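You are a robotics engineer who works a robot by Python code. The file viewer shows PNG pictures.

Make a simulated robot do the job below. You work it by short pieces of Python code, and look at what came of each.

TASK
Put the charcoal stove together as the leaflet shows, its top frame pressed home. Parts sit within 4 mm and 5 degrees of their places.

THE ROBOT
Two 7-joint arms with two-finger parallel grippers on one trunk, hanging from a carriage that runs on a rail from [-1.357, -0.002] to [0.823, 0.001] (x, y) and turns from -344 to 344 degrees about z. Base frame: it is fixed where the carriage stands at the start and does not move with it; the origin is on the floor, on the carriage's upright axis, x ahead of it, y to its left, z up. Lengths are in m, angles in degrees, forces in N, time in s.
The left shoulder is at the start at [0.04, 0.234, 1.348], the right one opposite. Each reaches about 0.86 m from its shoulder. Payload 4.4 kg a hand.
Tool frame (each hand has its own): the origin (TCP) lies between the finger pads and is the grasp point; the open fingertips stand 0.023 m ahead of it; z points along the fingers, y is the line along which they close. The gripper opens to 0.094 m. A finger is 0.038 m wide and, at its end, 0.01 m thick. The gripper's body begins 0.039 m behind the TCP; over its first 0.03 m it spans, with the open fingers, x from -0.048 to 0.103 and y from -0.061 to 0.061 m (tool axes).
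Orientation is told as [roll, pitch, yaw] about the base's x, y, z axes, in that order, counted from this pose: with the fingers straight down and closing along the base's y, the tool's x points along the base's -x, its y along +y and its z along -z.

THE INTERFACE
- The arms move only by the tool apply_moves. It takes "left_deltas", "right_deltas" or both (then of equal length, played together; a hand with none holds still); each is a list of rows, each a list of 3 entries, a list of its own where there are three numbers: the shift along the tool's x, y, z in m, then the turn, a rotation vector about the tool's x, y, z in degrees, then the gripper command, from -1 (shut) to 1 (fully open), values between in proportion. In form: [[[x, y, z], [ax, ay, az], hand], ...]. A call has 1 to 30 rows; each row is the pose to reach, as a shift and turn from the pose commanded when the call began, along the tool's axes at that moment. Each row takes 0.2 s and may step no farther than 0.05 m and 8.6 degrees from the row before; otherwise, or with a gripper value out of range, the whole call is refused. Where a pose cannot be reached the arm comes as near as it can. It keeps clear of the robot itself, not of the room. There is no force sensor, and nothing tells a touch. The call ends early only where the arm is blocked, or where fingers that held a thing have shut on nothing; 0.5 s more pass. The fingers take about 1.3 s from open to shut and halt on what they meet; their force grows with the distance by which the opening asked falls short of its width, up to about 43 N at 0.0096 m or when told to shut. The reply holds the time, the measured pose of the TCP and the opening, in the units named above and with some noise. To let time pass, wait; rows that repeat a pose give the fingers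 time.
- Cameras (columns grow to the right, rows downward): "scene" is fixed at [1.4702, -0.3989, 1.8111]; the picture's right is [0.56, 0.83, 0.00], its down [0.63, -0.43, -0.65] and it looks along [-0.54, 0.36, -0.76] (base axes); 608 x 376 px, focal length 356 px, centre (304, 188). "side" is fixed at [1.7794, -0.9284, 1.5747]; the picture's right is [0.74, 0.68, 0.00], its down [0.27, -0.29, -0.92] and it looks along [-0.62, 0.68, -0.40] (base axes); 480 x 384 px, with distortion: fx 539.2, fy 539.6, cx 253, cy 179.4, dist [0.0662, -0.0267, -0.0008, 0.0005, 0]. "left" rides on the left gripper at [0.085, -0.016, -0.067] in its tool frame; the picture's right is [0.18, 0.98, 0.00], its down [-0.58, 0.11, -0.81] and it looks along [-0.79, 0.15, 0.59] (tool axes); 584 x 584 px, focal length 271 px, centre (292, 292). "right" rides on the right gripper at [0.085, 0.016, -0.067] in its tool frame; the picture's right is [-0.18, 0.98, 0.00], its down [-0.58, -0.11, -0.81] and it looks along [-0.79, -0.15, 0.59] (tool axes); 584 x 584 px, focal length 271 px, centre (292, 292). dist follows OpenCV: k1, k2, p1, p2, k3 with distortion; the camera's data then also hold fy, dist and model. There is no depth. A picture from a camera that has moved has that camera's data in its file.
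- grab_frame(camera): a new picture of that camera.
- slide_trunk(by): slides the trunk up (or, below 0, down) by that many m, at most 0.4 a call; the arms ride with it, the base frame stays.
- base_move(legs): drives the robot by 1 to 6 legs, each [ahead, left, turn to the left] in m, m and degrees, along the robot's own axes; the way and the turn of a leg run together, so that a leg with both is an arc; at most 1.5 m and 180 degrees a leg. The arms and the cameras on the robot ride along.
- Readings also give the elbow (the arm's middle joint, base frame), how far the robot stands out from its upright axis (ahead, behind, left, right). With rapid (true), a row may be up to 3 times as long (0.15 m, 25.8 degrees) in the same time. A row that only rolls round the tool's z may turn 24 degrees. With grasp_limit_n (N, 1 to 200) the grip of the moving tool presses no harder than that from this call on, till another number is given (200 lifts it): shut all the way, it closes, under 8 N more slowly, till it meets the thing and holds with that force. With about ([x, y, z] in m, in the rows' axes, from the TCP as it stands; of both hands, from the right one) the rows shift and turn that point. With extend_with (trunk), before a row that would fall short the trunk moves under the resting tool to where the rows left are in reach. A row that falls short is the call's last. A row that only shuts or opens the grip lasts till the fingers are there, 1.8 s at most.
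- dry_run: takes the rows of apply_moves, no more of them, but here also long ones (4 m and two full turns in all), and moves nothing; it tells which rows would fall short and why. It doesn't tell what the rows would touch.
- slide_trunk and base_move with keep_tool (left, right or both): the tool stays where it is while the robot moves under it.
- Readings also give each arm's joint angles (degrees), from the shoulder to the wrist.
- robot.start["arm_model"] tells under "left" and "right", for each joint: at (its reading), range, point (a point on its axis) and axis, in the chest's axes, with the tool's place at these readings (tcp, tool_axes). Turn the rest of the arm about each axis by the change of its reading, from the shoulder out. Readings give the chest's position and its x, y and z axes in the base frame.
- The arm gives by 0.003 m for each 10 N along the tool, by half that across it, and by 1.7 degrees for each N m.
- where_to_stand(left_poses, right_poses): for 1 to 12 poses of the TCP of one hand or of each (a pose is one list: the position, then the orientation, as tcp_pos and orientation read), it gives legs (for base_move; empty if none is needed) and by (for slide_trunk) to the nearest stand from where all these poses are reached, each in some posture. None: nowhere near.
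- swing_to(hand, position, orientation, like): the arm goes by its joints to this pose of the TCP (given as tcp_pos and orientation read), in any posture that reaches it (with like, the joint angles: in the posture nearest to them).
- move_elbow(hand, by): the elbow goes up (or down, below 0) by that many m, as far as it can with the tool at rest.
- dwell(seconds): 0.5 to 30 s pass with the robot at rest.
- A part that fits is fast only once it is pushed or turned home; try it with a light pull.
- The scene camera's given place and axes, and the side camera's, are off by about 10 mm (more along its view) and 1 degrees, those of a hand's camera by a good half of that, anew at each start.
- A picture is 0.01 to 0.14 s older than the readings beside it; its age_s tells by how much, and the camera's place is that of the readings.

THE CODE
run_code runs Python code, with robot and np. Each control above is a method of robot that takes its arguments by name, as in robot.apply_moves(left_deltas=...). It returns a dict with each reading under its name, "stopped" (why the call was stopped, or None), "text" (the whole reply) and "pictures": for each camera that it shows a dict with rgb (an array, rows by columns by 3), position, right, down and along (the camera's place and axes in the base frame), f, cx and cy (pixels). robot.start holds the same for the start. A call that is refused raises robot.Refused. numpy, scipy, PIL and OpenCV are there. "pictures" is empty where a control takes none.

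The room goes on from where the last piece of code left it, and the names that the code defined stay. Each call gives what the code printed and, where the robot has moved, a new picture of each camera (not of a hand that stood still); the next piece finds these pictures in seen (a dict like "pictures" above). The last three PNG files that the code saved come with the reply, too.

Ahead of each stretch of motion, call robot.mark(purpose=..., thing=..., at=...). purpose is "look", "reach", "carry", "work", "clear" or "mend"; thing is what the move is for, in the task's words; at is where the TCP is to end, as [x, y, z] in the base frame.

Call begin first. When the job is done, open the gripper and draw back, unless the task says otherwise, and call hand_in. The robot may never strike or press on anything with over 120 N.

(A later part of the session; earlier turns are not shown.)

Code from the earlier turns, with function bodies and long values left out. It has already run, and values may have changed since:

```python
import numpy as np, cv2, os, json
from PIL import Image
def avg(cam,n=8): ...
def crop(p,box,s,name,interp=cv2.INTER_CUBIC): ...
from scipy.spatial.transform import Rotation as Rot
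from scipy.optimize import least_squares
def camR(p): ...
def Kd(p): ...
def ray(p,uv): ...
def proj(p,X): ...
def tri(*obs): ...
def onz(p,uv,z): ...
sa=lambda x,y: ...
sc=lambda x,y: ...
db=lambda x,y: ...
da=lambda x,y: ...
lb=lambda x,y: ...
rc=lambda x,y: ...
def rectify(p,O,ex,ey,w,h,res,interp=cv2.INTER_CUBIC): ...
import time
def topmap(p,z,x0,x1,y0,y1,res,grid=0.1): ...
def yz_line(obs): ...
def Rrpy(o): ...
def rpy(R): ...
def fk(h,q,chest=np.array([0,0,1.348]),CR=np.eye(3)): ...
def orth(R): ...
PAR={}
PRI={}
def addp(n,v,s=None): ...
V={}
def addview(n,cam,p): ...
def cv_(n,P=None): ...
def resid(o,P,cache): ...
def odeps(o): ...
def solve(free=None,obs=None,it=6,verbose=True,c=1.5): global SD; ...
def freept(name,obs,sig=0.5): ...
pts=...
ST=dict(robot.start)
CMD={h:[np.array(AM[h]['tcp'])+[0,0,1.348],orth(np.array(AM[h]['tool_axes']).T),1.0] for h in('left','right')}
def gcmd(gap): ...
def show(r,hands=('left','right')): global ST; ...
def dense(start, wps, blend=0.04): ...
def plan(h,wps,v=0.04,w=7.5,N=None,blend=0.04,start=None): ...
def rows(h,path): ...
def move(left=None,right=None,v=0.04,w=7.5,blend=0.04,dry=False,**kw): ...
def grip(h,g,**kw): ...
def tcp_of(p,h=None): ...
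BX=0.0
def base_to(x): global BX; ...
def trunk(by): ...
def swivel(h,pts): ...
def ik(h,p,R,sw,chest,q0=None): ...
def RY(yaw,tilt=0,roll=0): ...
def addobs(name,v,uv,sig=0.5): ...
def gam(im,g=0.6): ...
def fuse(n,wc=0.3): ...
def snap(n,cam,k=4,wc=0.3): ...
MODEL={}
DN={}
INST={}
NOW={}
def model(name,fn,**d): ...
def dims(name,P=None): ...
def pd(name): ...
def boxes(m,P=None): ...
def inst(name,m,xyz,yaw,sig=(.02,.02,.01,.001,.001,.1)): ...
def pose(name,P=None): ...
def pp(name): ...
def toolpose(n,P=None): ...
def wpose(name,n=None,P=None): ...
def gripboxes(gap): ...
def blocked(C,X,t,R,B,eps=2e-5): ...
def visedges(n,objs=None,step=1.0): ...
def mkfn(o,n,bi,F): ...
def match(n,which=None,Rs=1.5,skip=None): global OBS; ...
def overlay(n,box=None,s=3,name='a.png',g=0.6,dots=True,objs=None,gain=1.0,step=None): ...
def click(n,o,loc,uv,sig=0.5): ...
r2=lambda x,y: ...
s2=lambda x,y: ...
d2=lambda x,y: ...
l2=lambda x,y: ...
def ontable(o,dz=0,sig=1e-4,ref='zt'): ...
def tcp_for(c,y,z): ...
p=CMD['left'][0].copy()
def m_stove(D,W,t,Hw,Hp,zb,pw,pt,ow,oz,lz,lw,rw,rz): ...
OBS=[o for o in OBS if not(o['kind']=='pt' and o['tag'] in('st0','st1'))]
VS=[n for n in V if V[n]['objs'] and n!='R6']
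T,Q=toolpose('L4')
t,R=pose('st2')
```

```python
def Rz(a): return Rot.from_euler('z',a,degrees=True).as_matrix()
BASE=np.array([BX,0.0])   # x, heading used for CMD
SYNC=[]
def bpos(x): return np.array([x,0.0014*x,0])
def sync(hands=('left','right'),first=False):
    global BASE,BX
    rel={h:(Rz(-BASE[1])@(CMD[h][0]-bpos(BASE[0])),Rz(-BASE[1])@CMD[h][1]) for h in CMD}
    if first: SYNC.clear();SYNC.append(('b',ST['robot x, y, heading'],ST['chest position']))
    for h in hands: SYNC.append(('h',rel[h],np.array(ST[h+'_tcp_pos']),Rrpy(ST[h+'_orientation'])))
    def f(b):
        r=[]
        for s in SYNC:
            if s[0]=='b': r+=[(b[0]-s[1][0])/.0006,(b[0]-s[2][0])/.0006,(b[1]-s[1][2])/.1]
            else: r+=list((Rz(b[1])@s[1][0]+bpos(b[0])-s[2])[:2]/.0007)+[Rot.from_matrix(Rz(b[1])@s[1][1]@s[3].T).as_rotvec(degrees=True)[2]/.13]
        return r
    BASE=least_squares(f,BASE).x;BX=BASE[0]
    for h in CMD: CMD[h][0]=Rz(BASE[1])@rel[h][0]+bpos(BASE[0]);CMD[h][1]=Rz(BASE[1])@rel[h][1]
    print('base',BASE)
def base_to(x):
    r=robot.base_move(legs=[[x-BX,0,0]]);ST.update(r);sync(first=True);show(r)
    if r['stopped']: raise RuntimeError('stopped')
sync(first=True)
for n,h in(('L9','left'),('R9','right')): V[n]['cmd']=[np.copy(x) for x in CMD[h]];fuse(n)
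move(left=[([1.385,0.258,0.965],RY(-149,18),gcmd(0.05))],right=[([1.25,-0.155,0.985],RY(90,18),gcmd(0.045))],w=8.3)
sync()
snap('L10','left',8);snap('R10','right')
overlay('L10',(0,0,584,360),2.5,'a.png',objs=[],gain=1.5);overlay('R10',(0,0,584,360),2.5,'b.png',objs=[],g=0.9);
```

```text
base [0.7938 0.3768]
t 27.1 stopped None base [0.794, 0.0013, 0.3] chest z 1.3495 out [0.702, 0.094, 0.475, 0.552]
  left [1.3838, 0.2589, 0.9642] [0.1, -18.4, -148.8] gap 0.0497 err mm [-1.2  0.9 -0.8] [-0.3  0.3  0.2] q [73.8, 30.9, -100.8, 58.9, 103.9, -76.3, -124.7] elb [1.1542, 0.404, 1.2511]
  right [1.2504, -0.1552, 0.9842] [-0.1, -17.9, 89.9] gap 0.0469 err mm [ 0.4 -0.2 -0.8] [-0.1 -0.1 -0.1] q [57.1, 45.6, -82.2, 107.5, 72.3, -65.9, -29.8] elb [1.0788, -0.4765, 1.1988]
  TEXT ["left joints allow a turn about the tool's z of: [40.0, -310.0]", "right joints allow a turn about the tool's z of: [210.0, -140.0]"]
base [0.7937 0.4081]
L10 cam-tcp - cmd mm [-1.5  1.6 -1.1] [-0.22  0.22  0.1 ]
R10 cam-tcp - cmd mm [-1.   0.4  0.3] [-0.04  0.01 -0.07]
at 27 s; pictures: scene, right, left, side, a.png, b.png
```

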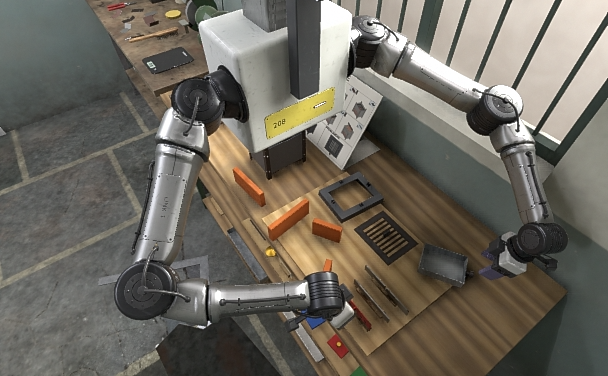

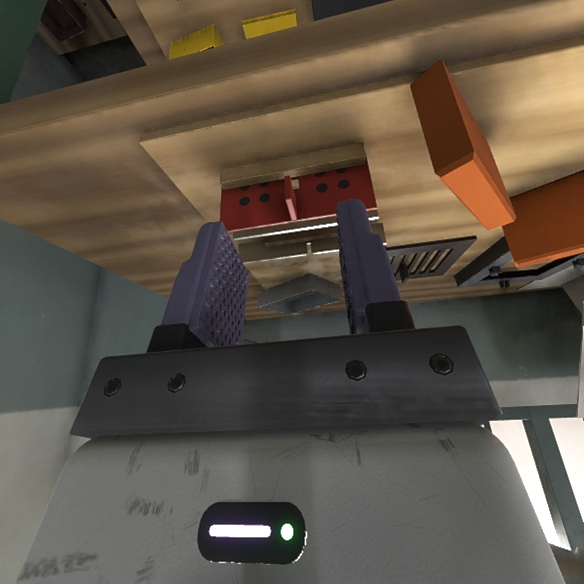

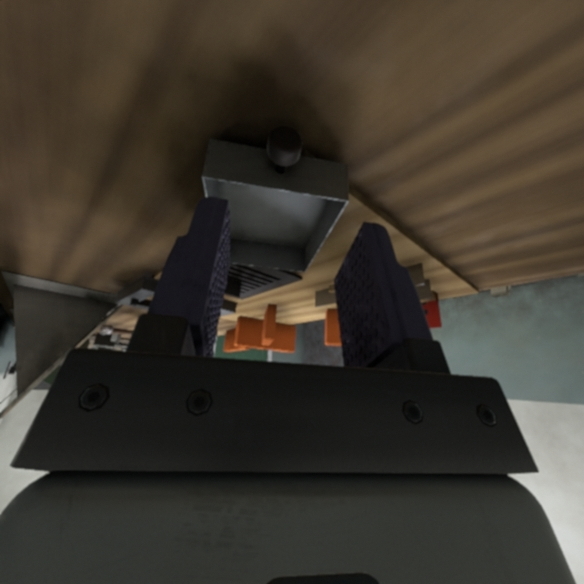

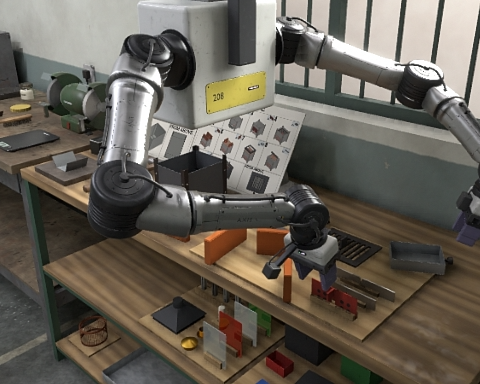

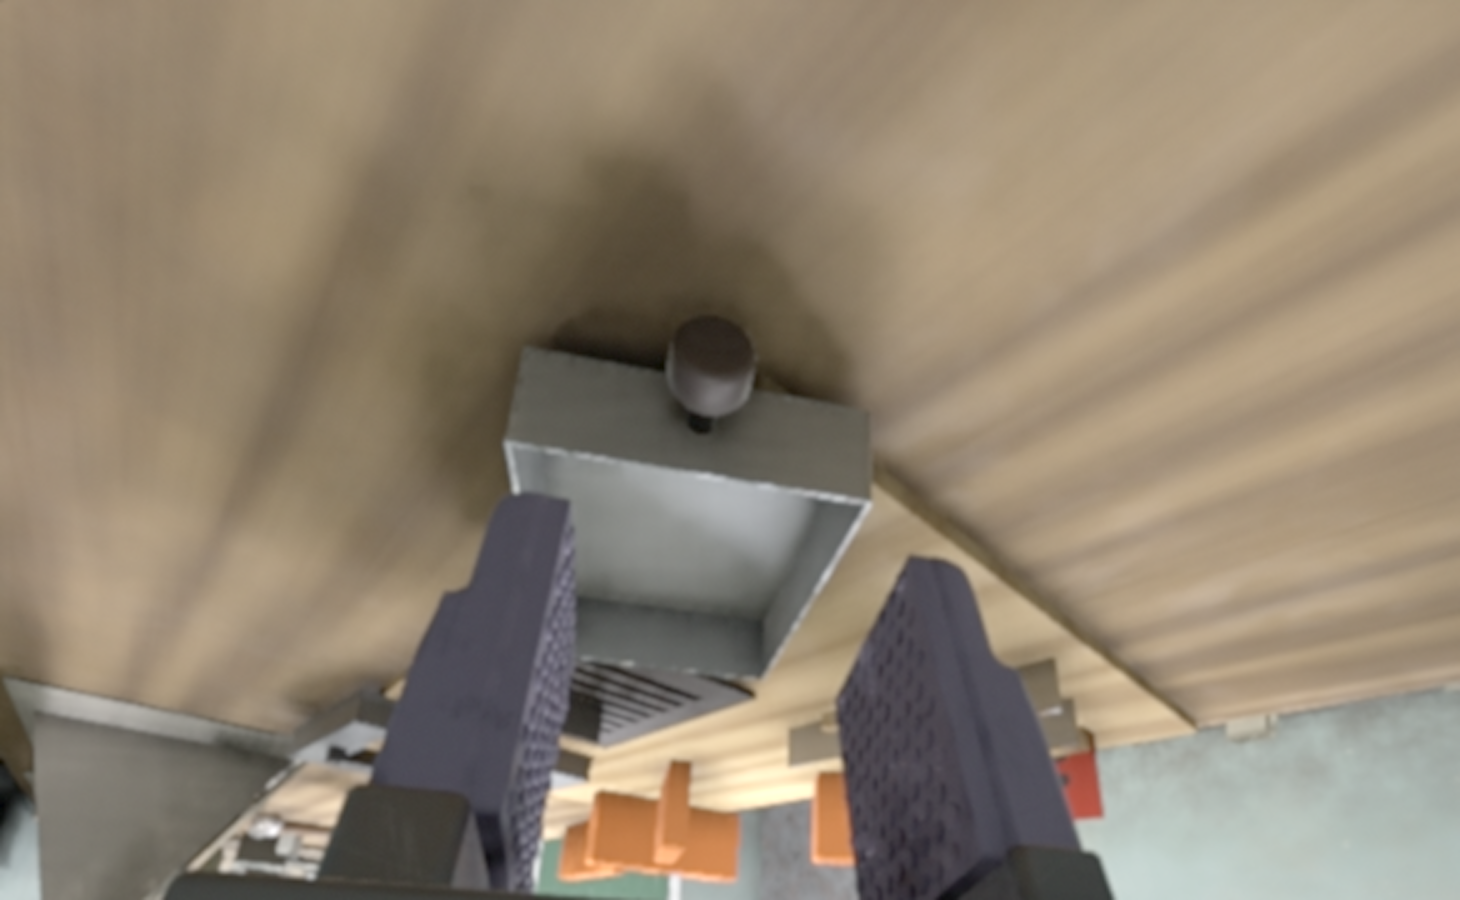

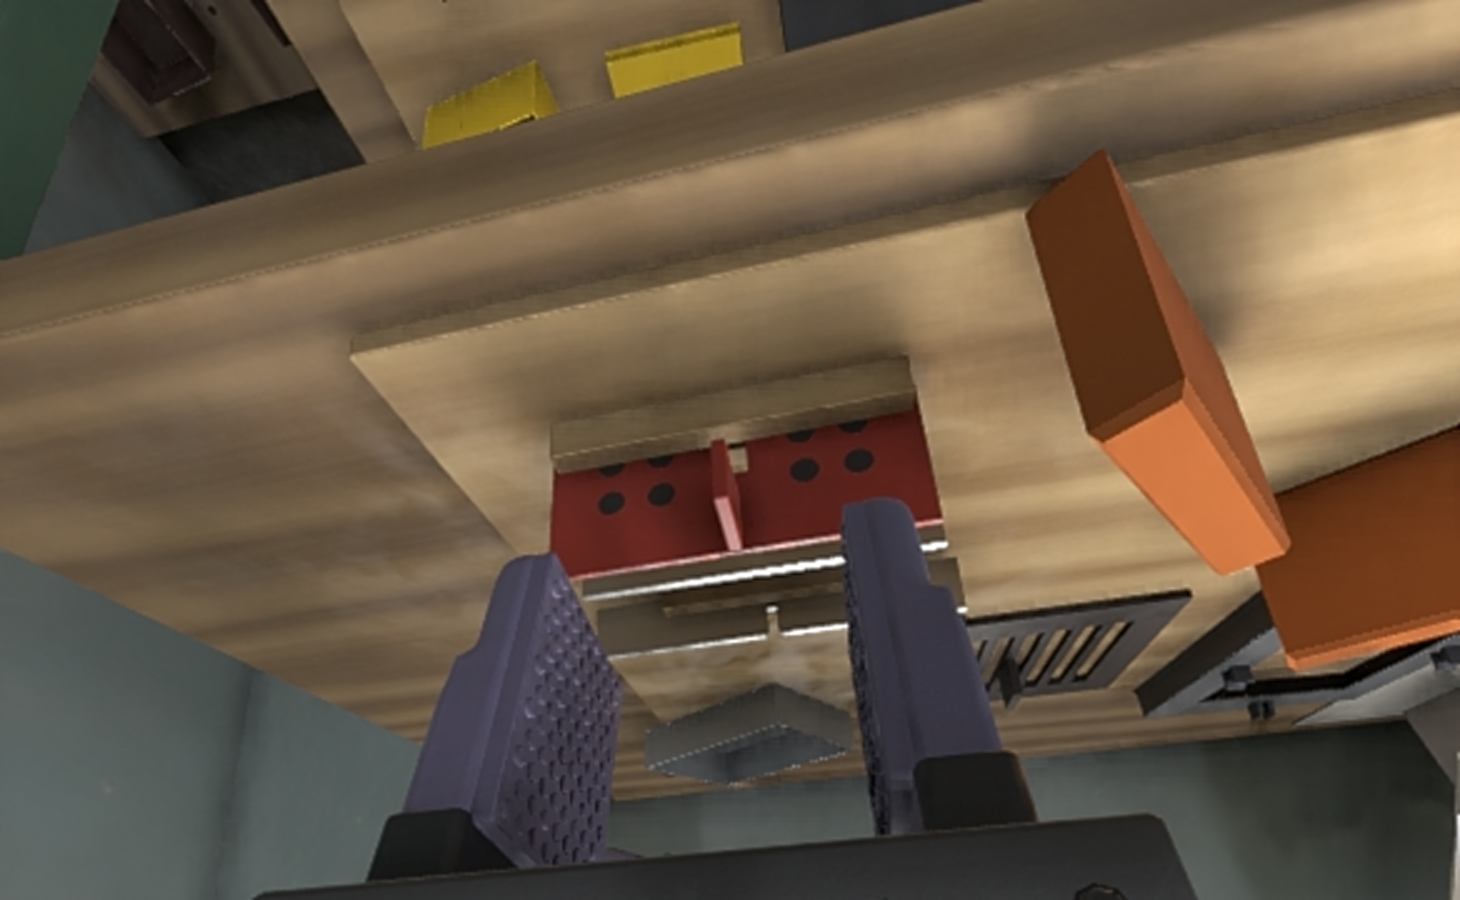

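```python
addp('zbd',[.858],[.005])
def m_tray(L,W,H,t): return [[-L,L,-W,W,0,t],[-L,-L+t,-W+t,W-t,t,H],[L-t,L,-W+t,W-t,t,H],[-L,L,-W,-W+t,t,H],[-L,L,W-t,W,t,H]]
model('tray',m_tray,L=(61,3),W=(46,2),H=(30,2),t=(1.2,.3))
def m_door(W,H,t,sw,sh,tl,tt,tz0,tz1): return [[-t/2,t/2,-W,-sw,0,H],[-t/2,t/2,sw,W,0,H],[-t/2,t/2,-sw,sw,sh,H],[-t/2-tl,-t/2,-tt/2,tt/2,tz0,tz1]]
model('door',m_door,W=(58,3),H=(55,4),t=(2,.5),sw=(5,2),sh=(26,4),tl=(25,4),tt=(4,1),tz0=(33,4),tz1=(54,4))
def m_brick(L,T,H): return [[-L,L,-T/2,T/2,0,H]]
model('lbrick',m_brick,L=(78,3),T=(15,2),H=(70,4));model('sbrick',m_brick,L=(47,3),T=(15,2),H=(70,4))
def m_rack(L,g,w,H): return [[-L,L,g,g+w,0,H],[-L,L,-g-w,-g,0,H]]
model('drack',m_rack,L=(58,3),g=(2,.5),w=(6,2),H=(17,3))
def m_lbar(L,T,H,nw,nz): return [[-L,-nw,-T/2,T/2,0,H],[nw,L,-T/2,T/2,0,H],[-nw,nw,-T/2,T/2,0,nz]]
def m_sbar(L,T,H,nw,nz): return [[-L,-nw,-T/2,T/2,0,H],[nw,L,-T/2,T/2,0,H],[-nw,nw,-T/2,T/2,nz,H]]
model('lbar',m_lbar,L=(85,3),T=(3,1),H=(26,3),nw=(2.3,1),nz=(13,2));model('sbar',m_sbar,L=(70,3),T=(3,1),H=(26,3),nw=(2.3,1),nz=(13,2))
model('lrack',m_rack,L=(55,5),g=(2.3,.5),w=(6,1),H=(10,2));model('srack',m_rack,L=(50,5),g=(2.3,.5),w=(6,1),H=(10,2))
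def m_grate(L,W,T,hl,ht,hh): return [[-L,L,-W,W,0,T],[-ht/2,ht/2,-hl,hl,T,hh]]
model('grate',m_grate,L=(78,2),W=(63,2),T=(4,1.5),hl=(14,3),ht=(6,2),hh=(30,4))
def m_frame(D,W,H,t,iD,iW):
    B=[]
    for s in(1,-1): B+=[[s*iD,s*D,-W,W,H-t,H],[-iD,iD,s*iW,s*W,H-t,H],[s*(D-t),s*D,-W,W,0,H-t],[-D+t,D-t,s*(W-t),s*W,0,H-t]]
    return B
model('frame',m_frame,D=(71,3),W=(86,3),H=(20,3),t=(2,.5),iD=(48,3),iW=(63,3))
def m_board(L,W,T): return [[-L,L,-W,W,0,T]]
q=lambda x,y:(x/2.5,y/2.5)
inst('tray0','tray',[1.296,.202,.858],-149,(.02,.02,.01,.001,.001,.1));ontable('tray0',ref='zbd')
for loc,uv in(('(-L,-W,H)',(504,440)),('(-L,W,H)',(872,499)),('(-L,-W,0)',(523,346)),('(-L,W,0)',(869,411)),('(L,W,H)',(764,678))): click('L10','tray0',loc,q(*uv))
for k,loc in(('t1','(L,-W,H)'),('t2','(L,W,H)'),('t3','(-L,-W,H)'),('t4','(-L,W,H)')):
    for v_,uv in pts[k]: click(v_,'tray0',loc,uv)
click('R10','tray0','(L,W,0)',q(776,682))
inst('door0','door',[1.255,-.097,.858],90);ontable('door0',ref='zbd');inst('drack0','drack',[1.255,-.097,.858],0);ontable('drack0',ref='zbd')
click('R9','door0','(t/2,-W,H)',q(599,592));click('R9','door0','(t/2,W,H)',q(863,559));click('R10','door0','(t/2,W,H)',q(944,524));click('L9','door0','(-t/2,W,H)',q(28,458));click('L9','door0','(-t/2,-W,H)',q(339,588))
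click('R10','door0','(-t/2-tl,-tt/2,tz0)',q(710,441));click('R10','door0','(-t/2-tl,-tt/2,tz1)',q(715,499));click('R10','door0','(-t/2,tt/2,tz1)',q(743,549));click('R9','door0','(-t/2-tl,-tt/2,tz0)',q(713,504));click('L9','door0','(-t/2-tl,-tt/2,tz1)',q(201,560));click('R10','door0','(-t/2,sw,sh)',q(748,471))
click('R10','drack0','(L,-g-w,0)',q(552,422));click('R10','drack0','(-L,-g-w,0)',q(908,354));click('R10','drack0','(-L,-g-w,H)',q(917,391))
inst('lbar0','lbar',[1.255,.018,.858],0);inst('sbar0','sbar',[1.255,-.04,.858],0);inst('lrack0','lrack',[1.255,.018,.858],0);inst('srack0','srack',[1.255,-.04,.858],0)
click('L9','sbar0','(-L,-T/2,H)',q(20,281));click('L9','sbar0','(L,-T/2,H)',q(415,485));click('L9','sbar0','(-L,T/2,0)',q(61,251));click('R9','sbar0','(L,T/2,H)',q(619,643));click('R10','sbar0','(-L,T/2,H)',q(948,548))
click('L9','lbar0','(L,-T/2,H)',q(490,410));click('L9','lbar0','(L,T/2,0)',q(502,374));click('R9','lbar0','(L,T/2,H)',q(624,708));click('R10','lbar0','(-L,T/2,H)',q(967,612));click('R10','lbar0','(-L,-T/2,0)',q(957,557))
click('L9','lrack0','(-L,g+w,0)',q(130,119));click('L9','lrack0','(L,g,H)',q(419,330));click('L9','srack0','(-L,g+w,0)',q(131,266));click('L9','srack0','(L,g,H)',q(379,431))
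inst('grate0','grate',[1.124,.143,.858],0);inst('frame0','frame',[.938,.157,.858],-4)
for k,loc in(('g1','(-L,-W,T)'),('g2','(L,W,T)'),('g3','(L,-W,T)'),('g4','(-L,W,T)')):
    for v_,uv in pts[k]: click(v_,'grate0',loc,uv)
click('R10','grate0','(-L,-W,0)',q(1189,590));click('R9','grate0','(L,-W,0)',q(852,712))
for k,loc in(('f1','(-D,-W,H)'),('f2','(D,W,H)'),('f3','(-D,W,H)')):
    for v_,uv in pts[k]: click(v_,'frame0',loc,uv)
click('R9','frame0','(-D,-W,H)',q(1450,666));click('R9','frame0','(-D,-W,0)',q(1432,641));click('L8','frame0','(-iD,iW,H)',(1104/2,388/2));click('L8','frame0','(-iD,-iW,H)',(898/2,499/2))
inst('b4','sbrick',[1.135,-.11,.858],-58)
for loc,uv in(('(L,-T/2,0)',(1105,149)),('(L,T/2,0)',(1026,216)),('(L,T/2,H)',(1097,441)),('(-L,-T/2,H)',(1292,551)),('(-L,T/2,H)',(1224,576))): click('R10','b4',loc,q(*uv))
click('R9','b4','(L,-T/2,0)',q(939,349));click('R9','b4','(-L,T/2,H)',q(1060,600))
inst('b3','sbrick',[1.01,-.01,.858],35)
for loc,uv in(('(-L,-T/2,0)',(1301,516)),('(L,-T/2,0)',(1111,606)),('(L,T/2,H)',(1166,717)),('(-L,T/2,H)',(1383,635))): click('R9','b3',loc,q(*uv))
click('S0','b3','(-L,T/2,H)',sc(473,340));click('S0','b3','(L,-T/2,0)',sc(597,465))
inst('b2i','lbrick',[.905,-.075,.858],100)
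click('L2','b2i','(L,T/2,0)',l2(371,692));click('L2','b2i','(-L,T/2,0)',l2(60,651));click('L2','b2i','(L,-T/2,H)',l2(338,810));click('S0','b2i','(-L,T/2,H)',sc(240,381));click('S0','b2i','(L,-T/2,H)',sc(446,256));click('S0','b2i','(-L,-T/2,0)',sc(262,457))
inst('b1i','lbrick',[.708,-.108,.85],7);ontable('b1i')
for loc,uv in(('(-L,-T/2,0)',(291,400)),('(L,-T/2,0)',(99,458)),('(L,-T/2,H)',(41,532)),('(-L,T/2,H)',(275,494))): click('R8','b1i',loc,np.array(uv)/2)
click('L1','b1i','(L,T/2,0)',(194/2,283/2));click('S0','b1i','(-L,-T/2,H)',sc(65,98))
for o in('lbar0','sbar0','lrack0','srack0','grate0','frame0','b4','b3','b2i'): ontable(o,ref='zbd')
PARTS={'tray':'tray0','door':'door0','drack':'drack0','lbar':'lbar0','sbar':'sbar0','lrack':'lrack0','srack':'srack0','grate':'grate0','frame':'frame0','b1':'b1i','b2':'b2i','b3':'b3','b4':'b4'}
NOW.update(PARTS)
OBS=[o for o in OBS if o['tag'] not in('t1','t2','t3','t4','g1','g2','g3','g4','f1','f2','f3','d1','d2','b1','b1b','b2')]
solve(c=50,it=3,verbose=False);solve(it=3)
VS=[n for n in V if V[n]['objs'] and n not in('R6',)]
for n in VS:
    if n not in('S2','D2','R2','L3','L4','S8','D8'): V[n]['objs']=V[n]['objs'][:1]+list(PARTS.values())
t0=time.time()
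for rs in(2,1.5,1.2):
    for n in VS: match(n,Rs=rs if n[0] in'LR' else 1.2)
    solve(it=2,verbose=rs<1.3)
print(time.time()-t0)
for m in MODEL: pd(m)
for o in NOW.values(): pp(o)
print(PAR['zt'],PAR['zbd'],SD['zt'],PAR['m_left'],SD['m_left'],PAR['m_right'],SD['m_right'])
overlay('L10',(180,110,380,300),5,'a.png',gain=2);overlay('R10',(190,40,584,330),3.5,'b.png',g=0.8);
```

```text
{'S0': (80, 0.2), 'D0': (82, 0.2), 'L0': (167, 0.23), 'L1': (207, 0.17), 'R0': (161, 0.11), 'L2': (378, 0.21), 'S2': (43, 0.2), 'D2': (51, 0.14), 'R2': (107, 0.1), 'L3': (224, 0.14), 'L4': (167, 0.27), 'L7': (307, 0.2), 'R7': (43, 0.08), 'L8': (180, 0.18), 'R8': (30, 0.13), 'S8': (45, 0.11), 'D8': (59, 0.13), 'L10': (10, 0.22), 'R10': (36, 0.17), 'R9': (28, 0.17), 'L9': (24, 0.11)}
{'S0': (259, 0.16), 'D0': (277, 0.14), 'L0': (265, 0.27), 'L1': (348, 0.14), 'L10': (137, 0.14), 'R10': (307, 0.19), 'R9': (251, 0.16), 'L9': (254, 0.14), 'R0': (219, 0.11), 'L8': (334, 0.2), 'L2': (460, 0.21), 'R8': (119, 0.18), 'S2': (42, 0.25), 'D2': (51, 0.11), 'R2': (107, 0.11), 'L3': (231, 0.16), 'L4': (170, 0.27), 'L7': (377, 0.18), 'R7': (74, 0.12), 'S8': (46, 0.2), 'D8': (60, 0.17)}
15.196975946426392
stove {'D': ((64.9), (0.0)), 'W': ((79.8), (0.1)), 't': ((1.6), (0.0)), 'Hw': ((144.1), (0.1)), 'Hp': ((159.3), (0.2)), 'zb': ((25.3), (0.1)), 'pw': ((15.1), (0.0)), 'pt': ((1.8), (0.0)), 'ow': ((47.2), (0.1)), 'oz': ((59.6), (0.2)), 'lz': ((83.2), (0.1)), 'lw': ((11.5), (0.1)), 'rw': ((47.1), (0.0)), 'rz': ((33.1), (0.2))}
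tray {'L': ((61.7), (0.1)), 'W': ((44.9), (0.1)), 'H': ((28.7), (0.1)), 't': ((0.7), (0.1))}
door {'W': ((57.6), (0.1)), 'H': ((53.9), (0.2)), 't': ((1.6), (0.2)), 'sw': ((5.1), (0.1)), 'sh': ((26.4), (0.5)), 'tl': ((23.2), (0.4)), 'tt': ((3.7), (0.1)), 'tz0': ((34.4), (0.6)), 'tz1': ((53.0), (0.3))}
lbrick {'L': ((79.0), (0.1)), 'T': ((16.8), (0.1)), 'H': ((68.0), (0.1))}
sbrick {'L': ((44.9), (0.1)), 'T': ((17.2), (0.1)), 'H': ((68.9), (0.1))}
drack {'L': ((56.0), (0.1)), 'g': ((1.6), (0.1)), 'w': ((7.0), (0.2)), 'H': ((13.9), (0.1))}
lbar {'L': ((84.8), (0.1)), 'T': ((2.7), (0.2)), 'H': ((26.0), (0.1)), 'nw': ((2.1), (0.1)), 'nz': ((12.9), (0.7))}
sbar {'L': ((69.8), (0.1)), 'T': ((2.5), (0.2)), 'H': ((25.8), (0.2)), 'nw': ((2.3), (1.0)), 'nz': ((13.0), (2.0))}
lrack {'L': ((49.8), (0.2)), 'g': ((1.8), (0.2)), 'w': ((8.0), (0.1)), 'H': ((8.9), (0.1))}
srack {'L': ((48.0), (0.3)), 'g': ((2.0), (0.2)), 'w': ((7.9), (0.2)), 'H': ((8.9), (0.2))}
grate {'L': ((78.1), (0.1)), 'W': ((63.3), (0.1)), 'T': ((5.0), (0.1)), 'hl': ((12.7), (0.3)), 'ht': ((5.1), (0.6)), 'hh': ((28.4), (0.3))}
frame {'D': ((71.0), (0.1)), 'W': ((85.5), (0.1)), 'H': ((20.6), (0.1)), 't': ((2.7), (0.2)), 'iD': ((46.6), (0.1)), 'iW': ((61.4), (0.1))}
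st3 [0.6285 0.0599 0.8502] [ 0.02  0.01 -0.12] sd [0.24 0.22 1.1 ] [0.02 0.01 0.03]
tray0 [1.294  0.2084 0.8586] [   0.03    0.04 -148.55] sd [0.33 0.29 1.08] [0.05 0.05 0.09]
door0 [ 1.2531 -0.0912  0.8588] [ 0.02 -0.02 90.2 ] sd [0.29 0.31 1.09] [0.05 0.06 0.11]
drack0 [ 1.2534 -0.0886  0.8588] [0.   0.   0.16] sd [0.3  0.3  1.09] [0.06 0.05 0.11]
lbar0 [1.2531 0.021  0.8588] [ 0.   -0.   -0.11] sd [0.29 0.27 1.09] [0.06 0.05 0.08]
sbar0 [ 1.2531 -0.0338  0.8588] [ 0.   -0.02 -0.09] sd [0.3  0.29 1.09] [0.06 0.05 0.11]
lrack0 [1.2531 0.0213 0.8589] [ 0.01 -0.02  0.22] sd [0.33 0.27 1.09] [0.06 0.05 0.13]
srack0 [ 1.253  -0.0337  0.8588] [-0.01  0.01  0.33] sd [0.42 0.28 1.09] [0.06 0.05 0.15]
grate0 [1.1227 0.1465 0.8589] [-0.02  0.02 -0.02] sd [0.29 0.25 1.09] [0.05 0.04 0.11]
frame0 [0.9378 0.1594 0.8586] [ 0.1  -0.03 -4.63] sd [0.26 0.21 1.09] [0.04 0.04 0.06]
b1i [ 0.7116 -0.1075  0.8503] [-0.09 -0.04  6.17] sd [0.24 0.22 1.09] [0.05 0.04 0.04]
b2i [ 0.9121 -0.074   0.8591] [ 0.02 -0.03 98.34] sd [0.25 0.22 1.09] [0.05 0.05 0.07]
b3 [ 1.0138 -0.0025  0.8589] [-0.01 -0.02 31.56] sd [0.26 0.23 1.09] [0.06 0.05 0.15]
b4 [ 1.1374 -0.1041  0.8589] [  0.05  -0.02 -51.46] sd [0.27 0.27 1.09] [0.04 0.05 0.05]
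[0.8502] [0.8588] [0.0011] [-0.0001 -0.0027  0.0068 -0.004   0.0068 -0.001 ] [0.0003 0.001  0.0006 0.0004 0.0005 0.0004] [ 0.0019  0.0008 -0.0034  0.0031  0.0013  0.005 ] [0.0003 0.001  0.0007 0.0005 0.0005 0.0005]
at 27 s; pictures: a.png, b.png
```

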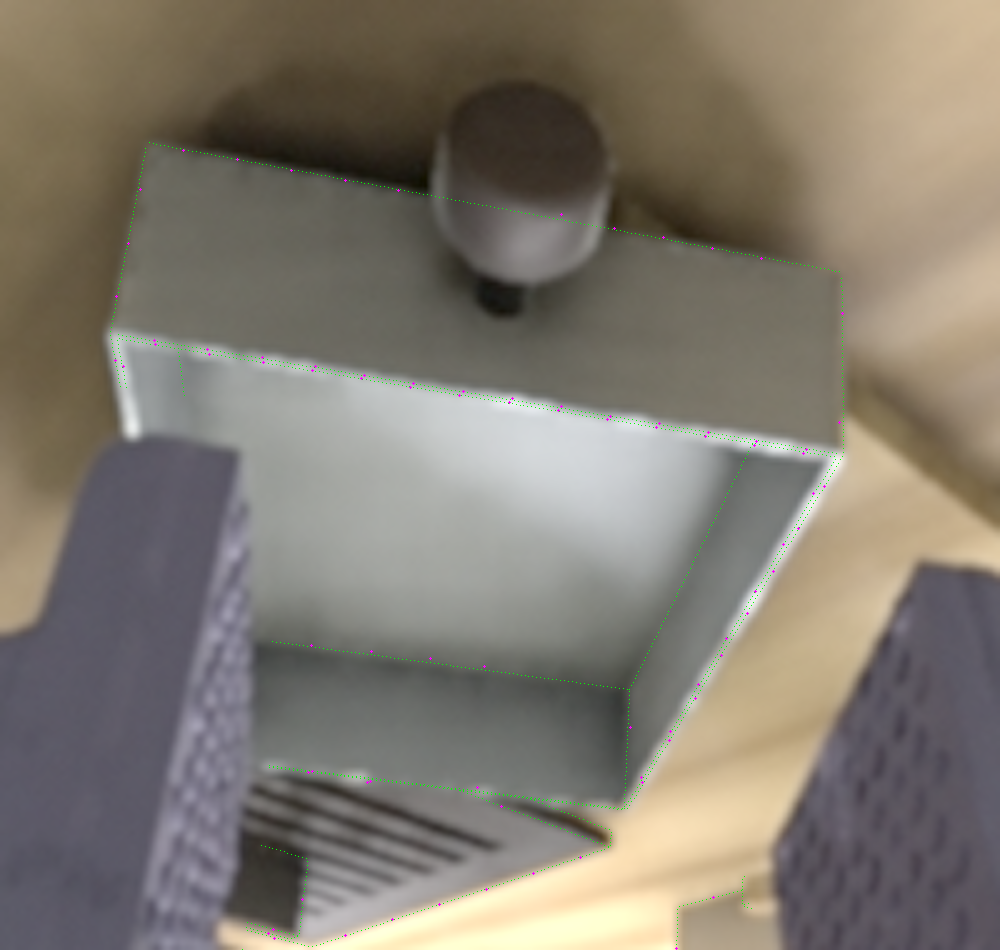

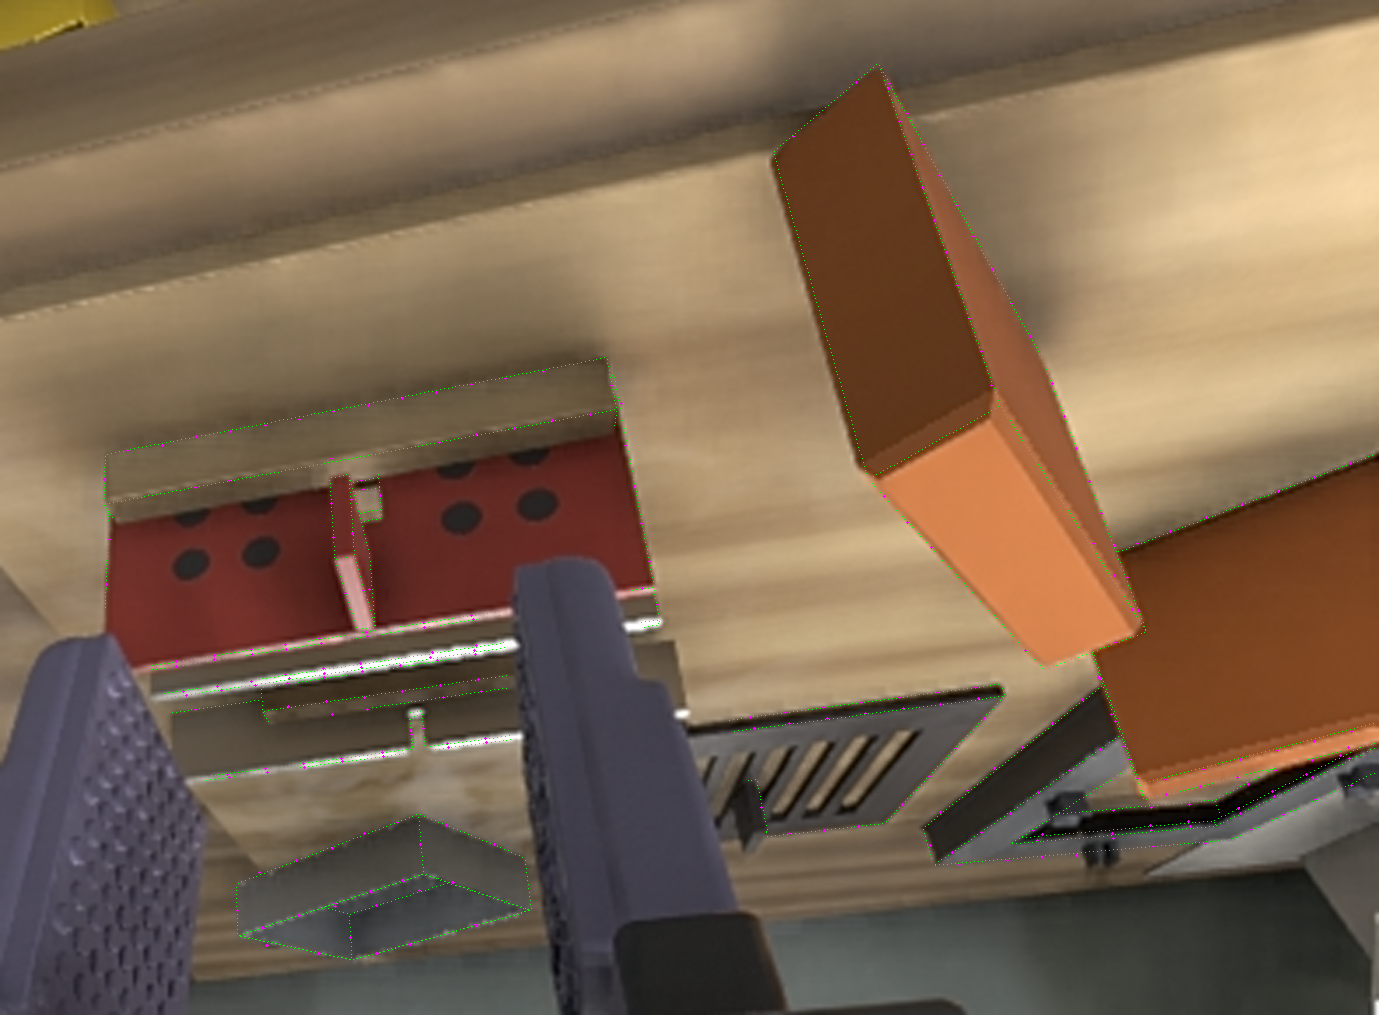

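```python
def m_brick(L,T,H,c,ci): return [[-L,L,-T/2,T/2,0,H-c],[-L+ci,L-ci,-T/2+ci,T/2-ci,H-c,H]]
model('lbrick',m_brick,L=(79,1),T=(18,1),H=(69.5,2),c=(3,1),ci=(1.2,.7));model('sbrick',m_brick,L=(45,1),T=(18,1),H=(69.5,2),c=(3,1),ci=(1.2,.7))
OBS.append(dict(kind='con',fn=lambda P:P['d_lbrick'][1:]-P['d_sbrick'][1:],sig=2e-5,deps=['d_lbrick','d_sbrick'],tag='bb'))
_visedges=visedges
def visedges(n,objs=None,step=1.0):
    return [e for e in _visedges(n,objs,step) if not(INST[e['o']].endswith('brick') and e['bi']==1 and (e['key'][1]==2 or e['key'][3]==0))]
PRI['door0'][1][4]=0.1;PAR['door0'][4]=np.radians(-3);PAR['door0'][1]+=0.002
for o in('lbar0','sbar0'): PRI[o][1][3]=0.05
OBS=[o for o in OBS if not(o['kind']=='pt' and o['tag'] in('b1i','b2i','b3','b4','grate0','frame0','tray0'))]
for rs in(1.5,1.2):
    for n in VS: match(n,Rs=rs if n[0] in'LR' else 1.2)
    solve(it=2,verbose=rs<1.3)
for m in('door','lbrick','sbrick','lbar','sbar'): pd(m)
for o in('door0','drack0','lbar0','sbar0','tray0'): pp(o)
def onplane(n,o,uv,ax,val):
    t,R=wpose(o,n);c,v=ray(cv_(n),uv);c=R.T@(c-t);v=R.T@v;return np.round((c+v*(val-c[ax])/v[ax])*1000,1)
z5=lambda x,y:(180+x/5,110+y/5)
print('stem',onplane('L10','tray0',z5(500,300),0,-0.0617),onplane('L10','tray0',z5(500,318),0,-0.0617),onplane('L10','tray0',z5(474,296),0,-0.0617),onplane('L10','tray0',z5(526,302),0,-0.0617))
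print('knob',tri((cv_('L10'),z5(527,141)),(cv_('D0'),da(1334,486))))
def circles(c,n,o,box,s,L):
    t,R=wpose(o,n);a=np.linspace(0,2*np.pi,60)
    for x,z,r in L:
        for q_ in (proj(cv_(n),np.c_[x+0*a,r*np.cos(a),z+r*np.sin(a)]@R.T+t)-box[:2])*s: cv2.circle(c,(int(q_[0]),int(q_[1])),1,(255,255,0),-1)
    return c
KN=[(-.0617,.018,.003),(-.0617-.014,.018,.01),(-.0617-.028,.018,.01)]
ims=[]
for n,box,s in(('L10',(255,115,315,185),8),('D0',(430,245,460,280),16),('S0',(450,255,480,290),16)):
    ims.append(circles(overlay(n,box,s,None,gain=1.5,dots=False),n,'tray0',np.array(box),s,KN))
Image.fromarray(np.hstack(ims)).save('a.png')
# finger outline in the tool frame
def onfinger(n,uv,side):
    T,Q=toolpose(n);c,v=ray(cv_(n),uv);c=Q.T@(c-T);v=Q.T@v;y=side*V[n]['st'][V[n]['cam']+'_finger_gap']/2;return np.round((c+v*(y-c[1])/v[1])*1000,1)
print([onfinger('R0',uv,-1) for uv in((173,230),(207,281),(196,330))],[onfinger('L0',lb(*uv),1) for uv in((1245,692),(1127,856),(1170,1040))])
a=overlay('R0',(90,215,220,360),5,None,objs=[],g=1);b=overlay('L0',(370,220,500,365),5,None,objs=[]);Image.fromarray(np.hstack([a,b])).save('b.png')
```

```text
{'S0': (234, 0.17), 'D0': (262, 0.11), 'L0': (262, 0.27), 'L1': (386, 0.18), 'R9': (263, 0.09), 'R10': (319, 0.15), 'L9': (248, 0.12), 'R0': (228, 0.11), 'L2': (473, 0.21), 'S2': (41, 0.22), 'D2': (51, 0.11), 'R2': (109, 0.11), 'L3': (233, 0.19), 'L4': (169, 0.27), 'L7': (395, 0.2), 'R7': (84, 0.13), 'L8': (339, 0.21), 'R8': (134, 0.17), 'S8': (46, 0.16), 'D8': (59, 0.19), 'L10': (130, 0.12)}
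door {'W': ((57.7), (0.1)), 'H': ((53.9), (0.2)), 't': ((1.6), (0.2)), 'sw': ((5.1), (0.1)), 'sh': ((25.8), (0.5)), 'tl': ((22.4), (0.3)), 'tt': ((3.8), (0.1)), 'tz0': ((34.0), (0.5)), 'tz1': ((53.4), (0.3))}
lbrick {'L': ((78.9), (0.1)), 'T': ((17.8), (0.0)), 'H': ((68.9), (0.1)), 'c': ((3.2), (0.1)), 'ci': ((1.2), (0.0))}
sbrick {'L': ((45.0), (0.1)), 'T': ((17.8), (0.0)), 'H': ((68.9), (0.1)), 'c': ((3.2), (0.1)), 'ci': ((1.2), (0.0))}
lbar {'L': ((84.6), (0.1)), 'T': ((2.8), (0.2)), 'H': ((25.9), (0.1)), 'nw': ((2.0), (0.1)), 'nz': ((13.0), (2.0))}
sbar {'L': ((69.8), (0.1)), 'T': ((2.7), (0.2)), 'H': ((25.7), (0.2)), 'nw': ((2.3), (1.0)), 'nz': ((13.0), (2.0))}
door0 [ 1.2531 -0.0888  0.8586] [-0.01 -3.12 90.06] sd [0.29 0.42 1.09] [0.05 0.4  0.1 ]
drack0 [ 1.2533 -0.0886  0.8585] [-0.    0.    0.14] sd [0.3  0.3  1.08] [0.06 0.05 0.1 ]
lbar0 [1.2531 0.0208 0.8585] [ 0.18 -0.01 -0.12] sd [0.29 0.28 1.09] [0.33 0.05 0.08]
sbar0 [ 1.2531 -0.0336  0.8585] [ 1.   -0.01 -0.05] sd [0.3  0.32 1.09] [0.46 0.05 0.12]
tray0 [1.2944 0.2082 0.8583] [   0.03    0.03 -148.57] sd [0.33 0.29 1.08] [0.05 0.05 0.09]
stem [-61.7  -0.   14.2] [-61.7   0.1  16.9] [-61.7  -3.3  14.3] [-61.7   3.2  13.8]
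knob (array([1.3665, 0.2528, 0.8722]), [array([-0.4,  0.6]), array([0.1, 0.1])])
[array([ 18.9, -47.1,  23.4]), array([-15.8, -47.1,  22.2]), array([-16.1, -47.1,  -7.2])] [array([18.9, 46.9, 22.5]), array([-17.2,  46.9,  22.3]), array([-17.2,  46.9, -10.9])]
at 27 s; pictures: a.png, b.png
```

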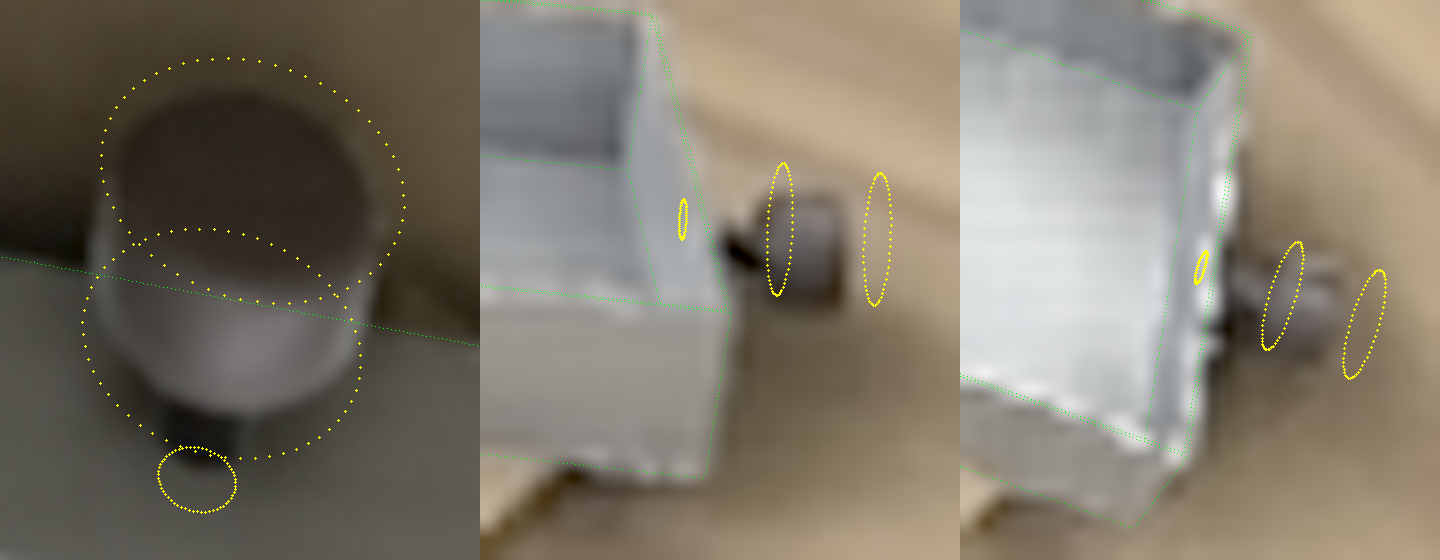

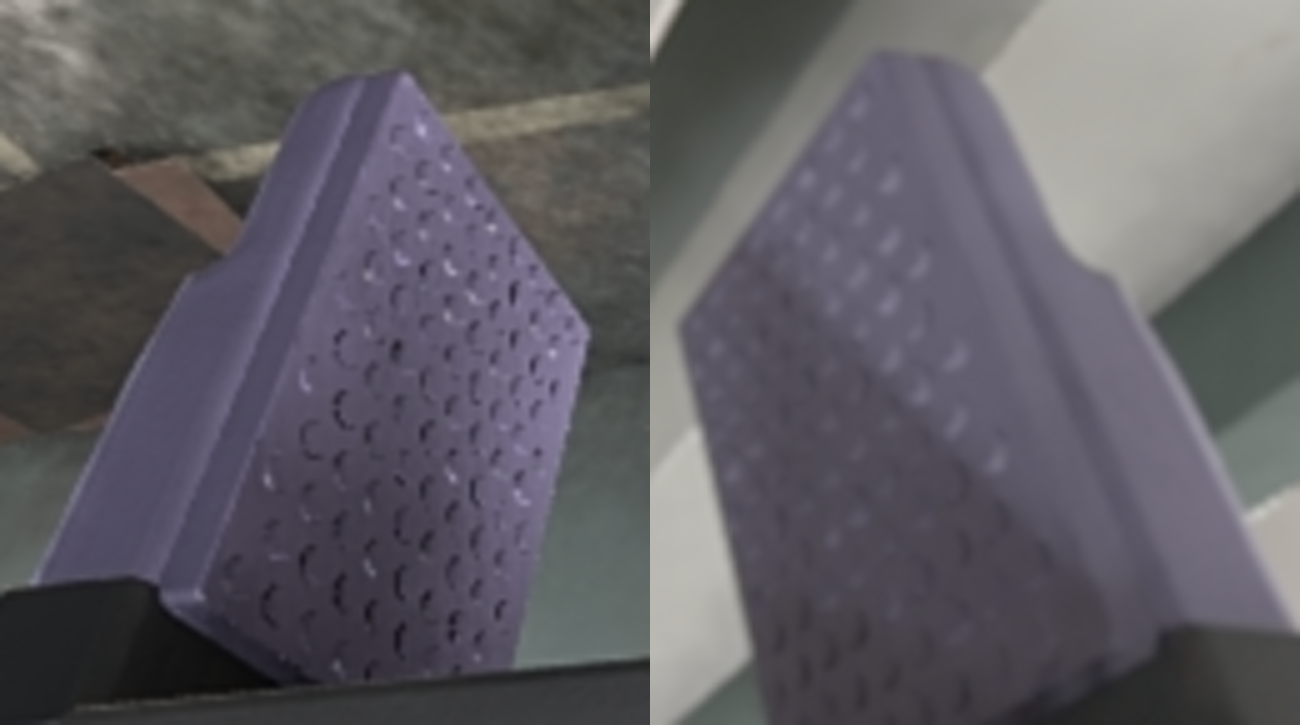

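```python
t,R=pose('tray0');GL=t+R@np.array([-0.0617-0.0305,0,0.0252]);yl=np.degrees(PAR['tray0'][5]);RL=RY(yl,29)
t,R=pose('door0');GR=t+R@np.array([-0.0008-0.030,0,0.052]);RR=R@RY(0,30)
print(GL,GR,rpy(RR))
robot.mark(purpose='reach',thing='ash tray and door',at=GL.tolist())
move(left=[(GL+[0,0,0.03],RL,gcmd(0.04),0.015),(GL,RL,gcmd(0.036))],right=[(GR+[0,-0.01,0.028],RR,gcmd(0.03),0.015),(GR,RR,gcmd(0.024))],v=0.022)
snap('L11','left',8);snap('R11','right')
for rs in(4,2,1.2):
    for n in('L11','R11'): match(n,Rs=rs)
    solve(free=['v_L11','v_R11'],it=2,verbose=False)
solve(it=2)
for m in('door','tray'): pd(m)
for o in('door0','tray0'): pp(o)
print(PAR['zt'],SD['zt'],PAR['v_L11'],PAR['v_R11'])
for n,o in(('L11','tray0'),('R11','door0')):
    T,Q=toolpose(n);t,R=pose(o);print(o,'tcp in part',R.T@(T-t)*1000,rpy(R.T@Q))
KN=[(-.0617,.014,.003),(-.0617-.012,.014,.009),(-.0617-.022,.014,.009)]
Image.fromarray(circles(overlay('L11',(120,150,470,370),3.5,None,gain=2),'L11','tray0',np.array((120,150)),3.5,KN)).save('a.png');overlay('R11',(90,130,480,350),3.5,'b.png',g=0.7);
```

```text
[1.373  0.2563 0.8836] [ 1.2532 -0.1223  0.9088] [ -0.0083 -33.1174  90.0692]
t 28.8 stopped None base [0.794, 0.0013, 0.3] chest z 1.3495 out [0.701, 0.094, 0.392, 0.533]
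  left [1.3723, 0.2569, 0.8853] [0.0, -29.1, -148.4] gap 0.0369 err mm [-0.7  0.6  1.7] [-0.1  0.1  0.2] q [63.5, 19.2, -96.2, 31.2, 109.5, -83.0, -141.6] elb [1.1555, 0.3337, 1.1843]
  right [1.2535, -0.1233, 0.9083] [-0.1, -32.8, 90.2] gap 0.0243 err mm [ 0.3 -1.  -0.5] [-0.3 -0.1  0.1] q [46.8, 41.2, -79.7, 95.5, 79.1, -49.0, -45.1] elb [1.0617, -0.455, 1.1459]
  TEXT ["left joints allow a turn about the tool's z of: [30.0, -320.0]", "right joints allow a turn about the tool's z of: [220.0, -130.0]"]
L11 cam-tcp - cmd mm [-1.3  0.1  0.3] [-0.05  0.15  0.21]
R11 cam-tcp - cmd mm [-0.5 -0.4 -0.1] [-0.35 -0.03 -0.04]
{'S0': (234, 0.17), 'D0': (262, 0.12), 'L0': (262, 0.26), 'L1': (386, 0.18), 'R9': (263, 0.09), 'R10': (319, 0.17), 'L9': (248, 0.13), 'R0': (228, 0.11), 'L2': (473, 0.21), 'S2': (41, 0.22), 'D2': (51, 0.11), 'R2': (109, 0.11), 'L3': (233, 0.19), 'L4': (169, 0.26), 'L7': (395, 0.2), 'R7': (84, 0.13), 'L8': (339, 0.2), 'R8': (134, 0.17), 'S8': (46, 0.16), 'D8': (59, 0.19), 'L10': (130, 0.1), 'L11': (65, 0.26), 'R11': (134, 0.13)}
door {'W': ((57.7), (0.1)), 'H': ((53.6), (0.1)), 't': ((1.6), (0.2)), 'sw': ((5.1), (0.1)), 'sh': ((25.7), (0.5)), 'tl': ((22.4), (0.2)), 'tt': ((3.9), (0.1)), 'tz0': ((33.9), (0.2)), 'tz1': ((53.2), (0.2))}
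tray {'L': ((61.6), (0.1)), 'W': ((44.8), (0.1)), 'H': ((28.5), (0.1)), 't': ((0.6), (0.1))}
door0 [ 1.2531 -0.0885  0.8586] [-0.05 -3.1  90.1 ] sd [0.26 0.33 0.7 ] [0.05 0.27 0.07]
tray0 [1.2942 0.2084 0.8583] [   0.02   -0.   -148.61] sd [0.29 0.25 0.69] [0.05 0.04 0.09]
[0.8498] [0.0007] [ 0.0003  0.0003 -0.0001  0.0008  0.0005  0.0002] [-0.0002 -0.0001  0.0001 -0.0003 -0.0004 -0.0006]
tray0 tcp in part [-91.9639   0.6916  26.2668] [ -0.0438 -29.087    0.2163]
door0 tcp in part [-32.2509  -0.3968  51.7016] [ -0.0658 -29.6886  -0.0708]
at 29 s; pictures: scene, right, left, side, a.png, b.png
```

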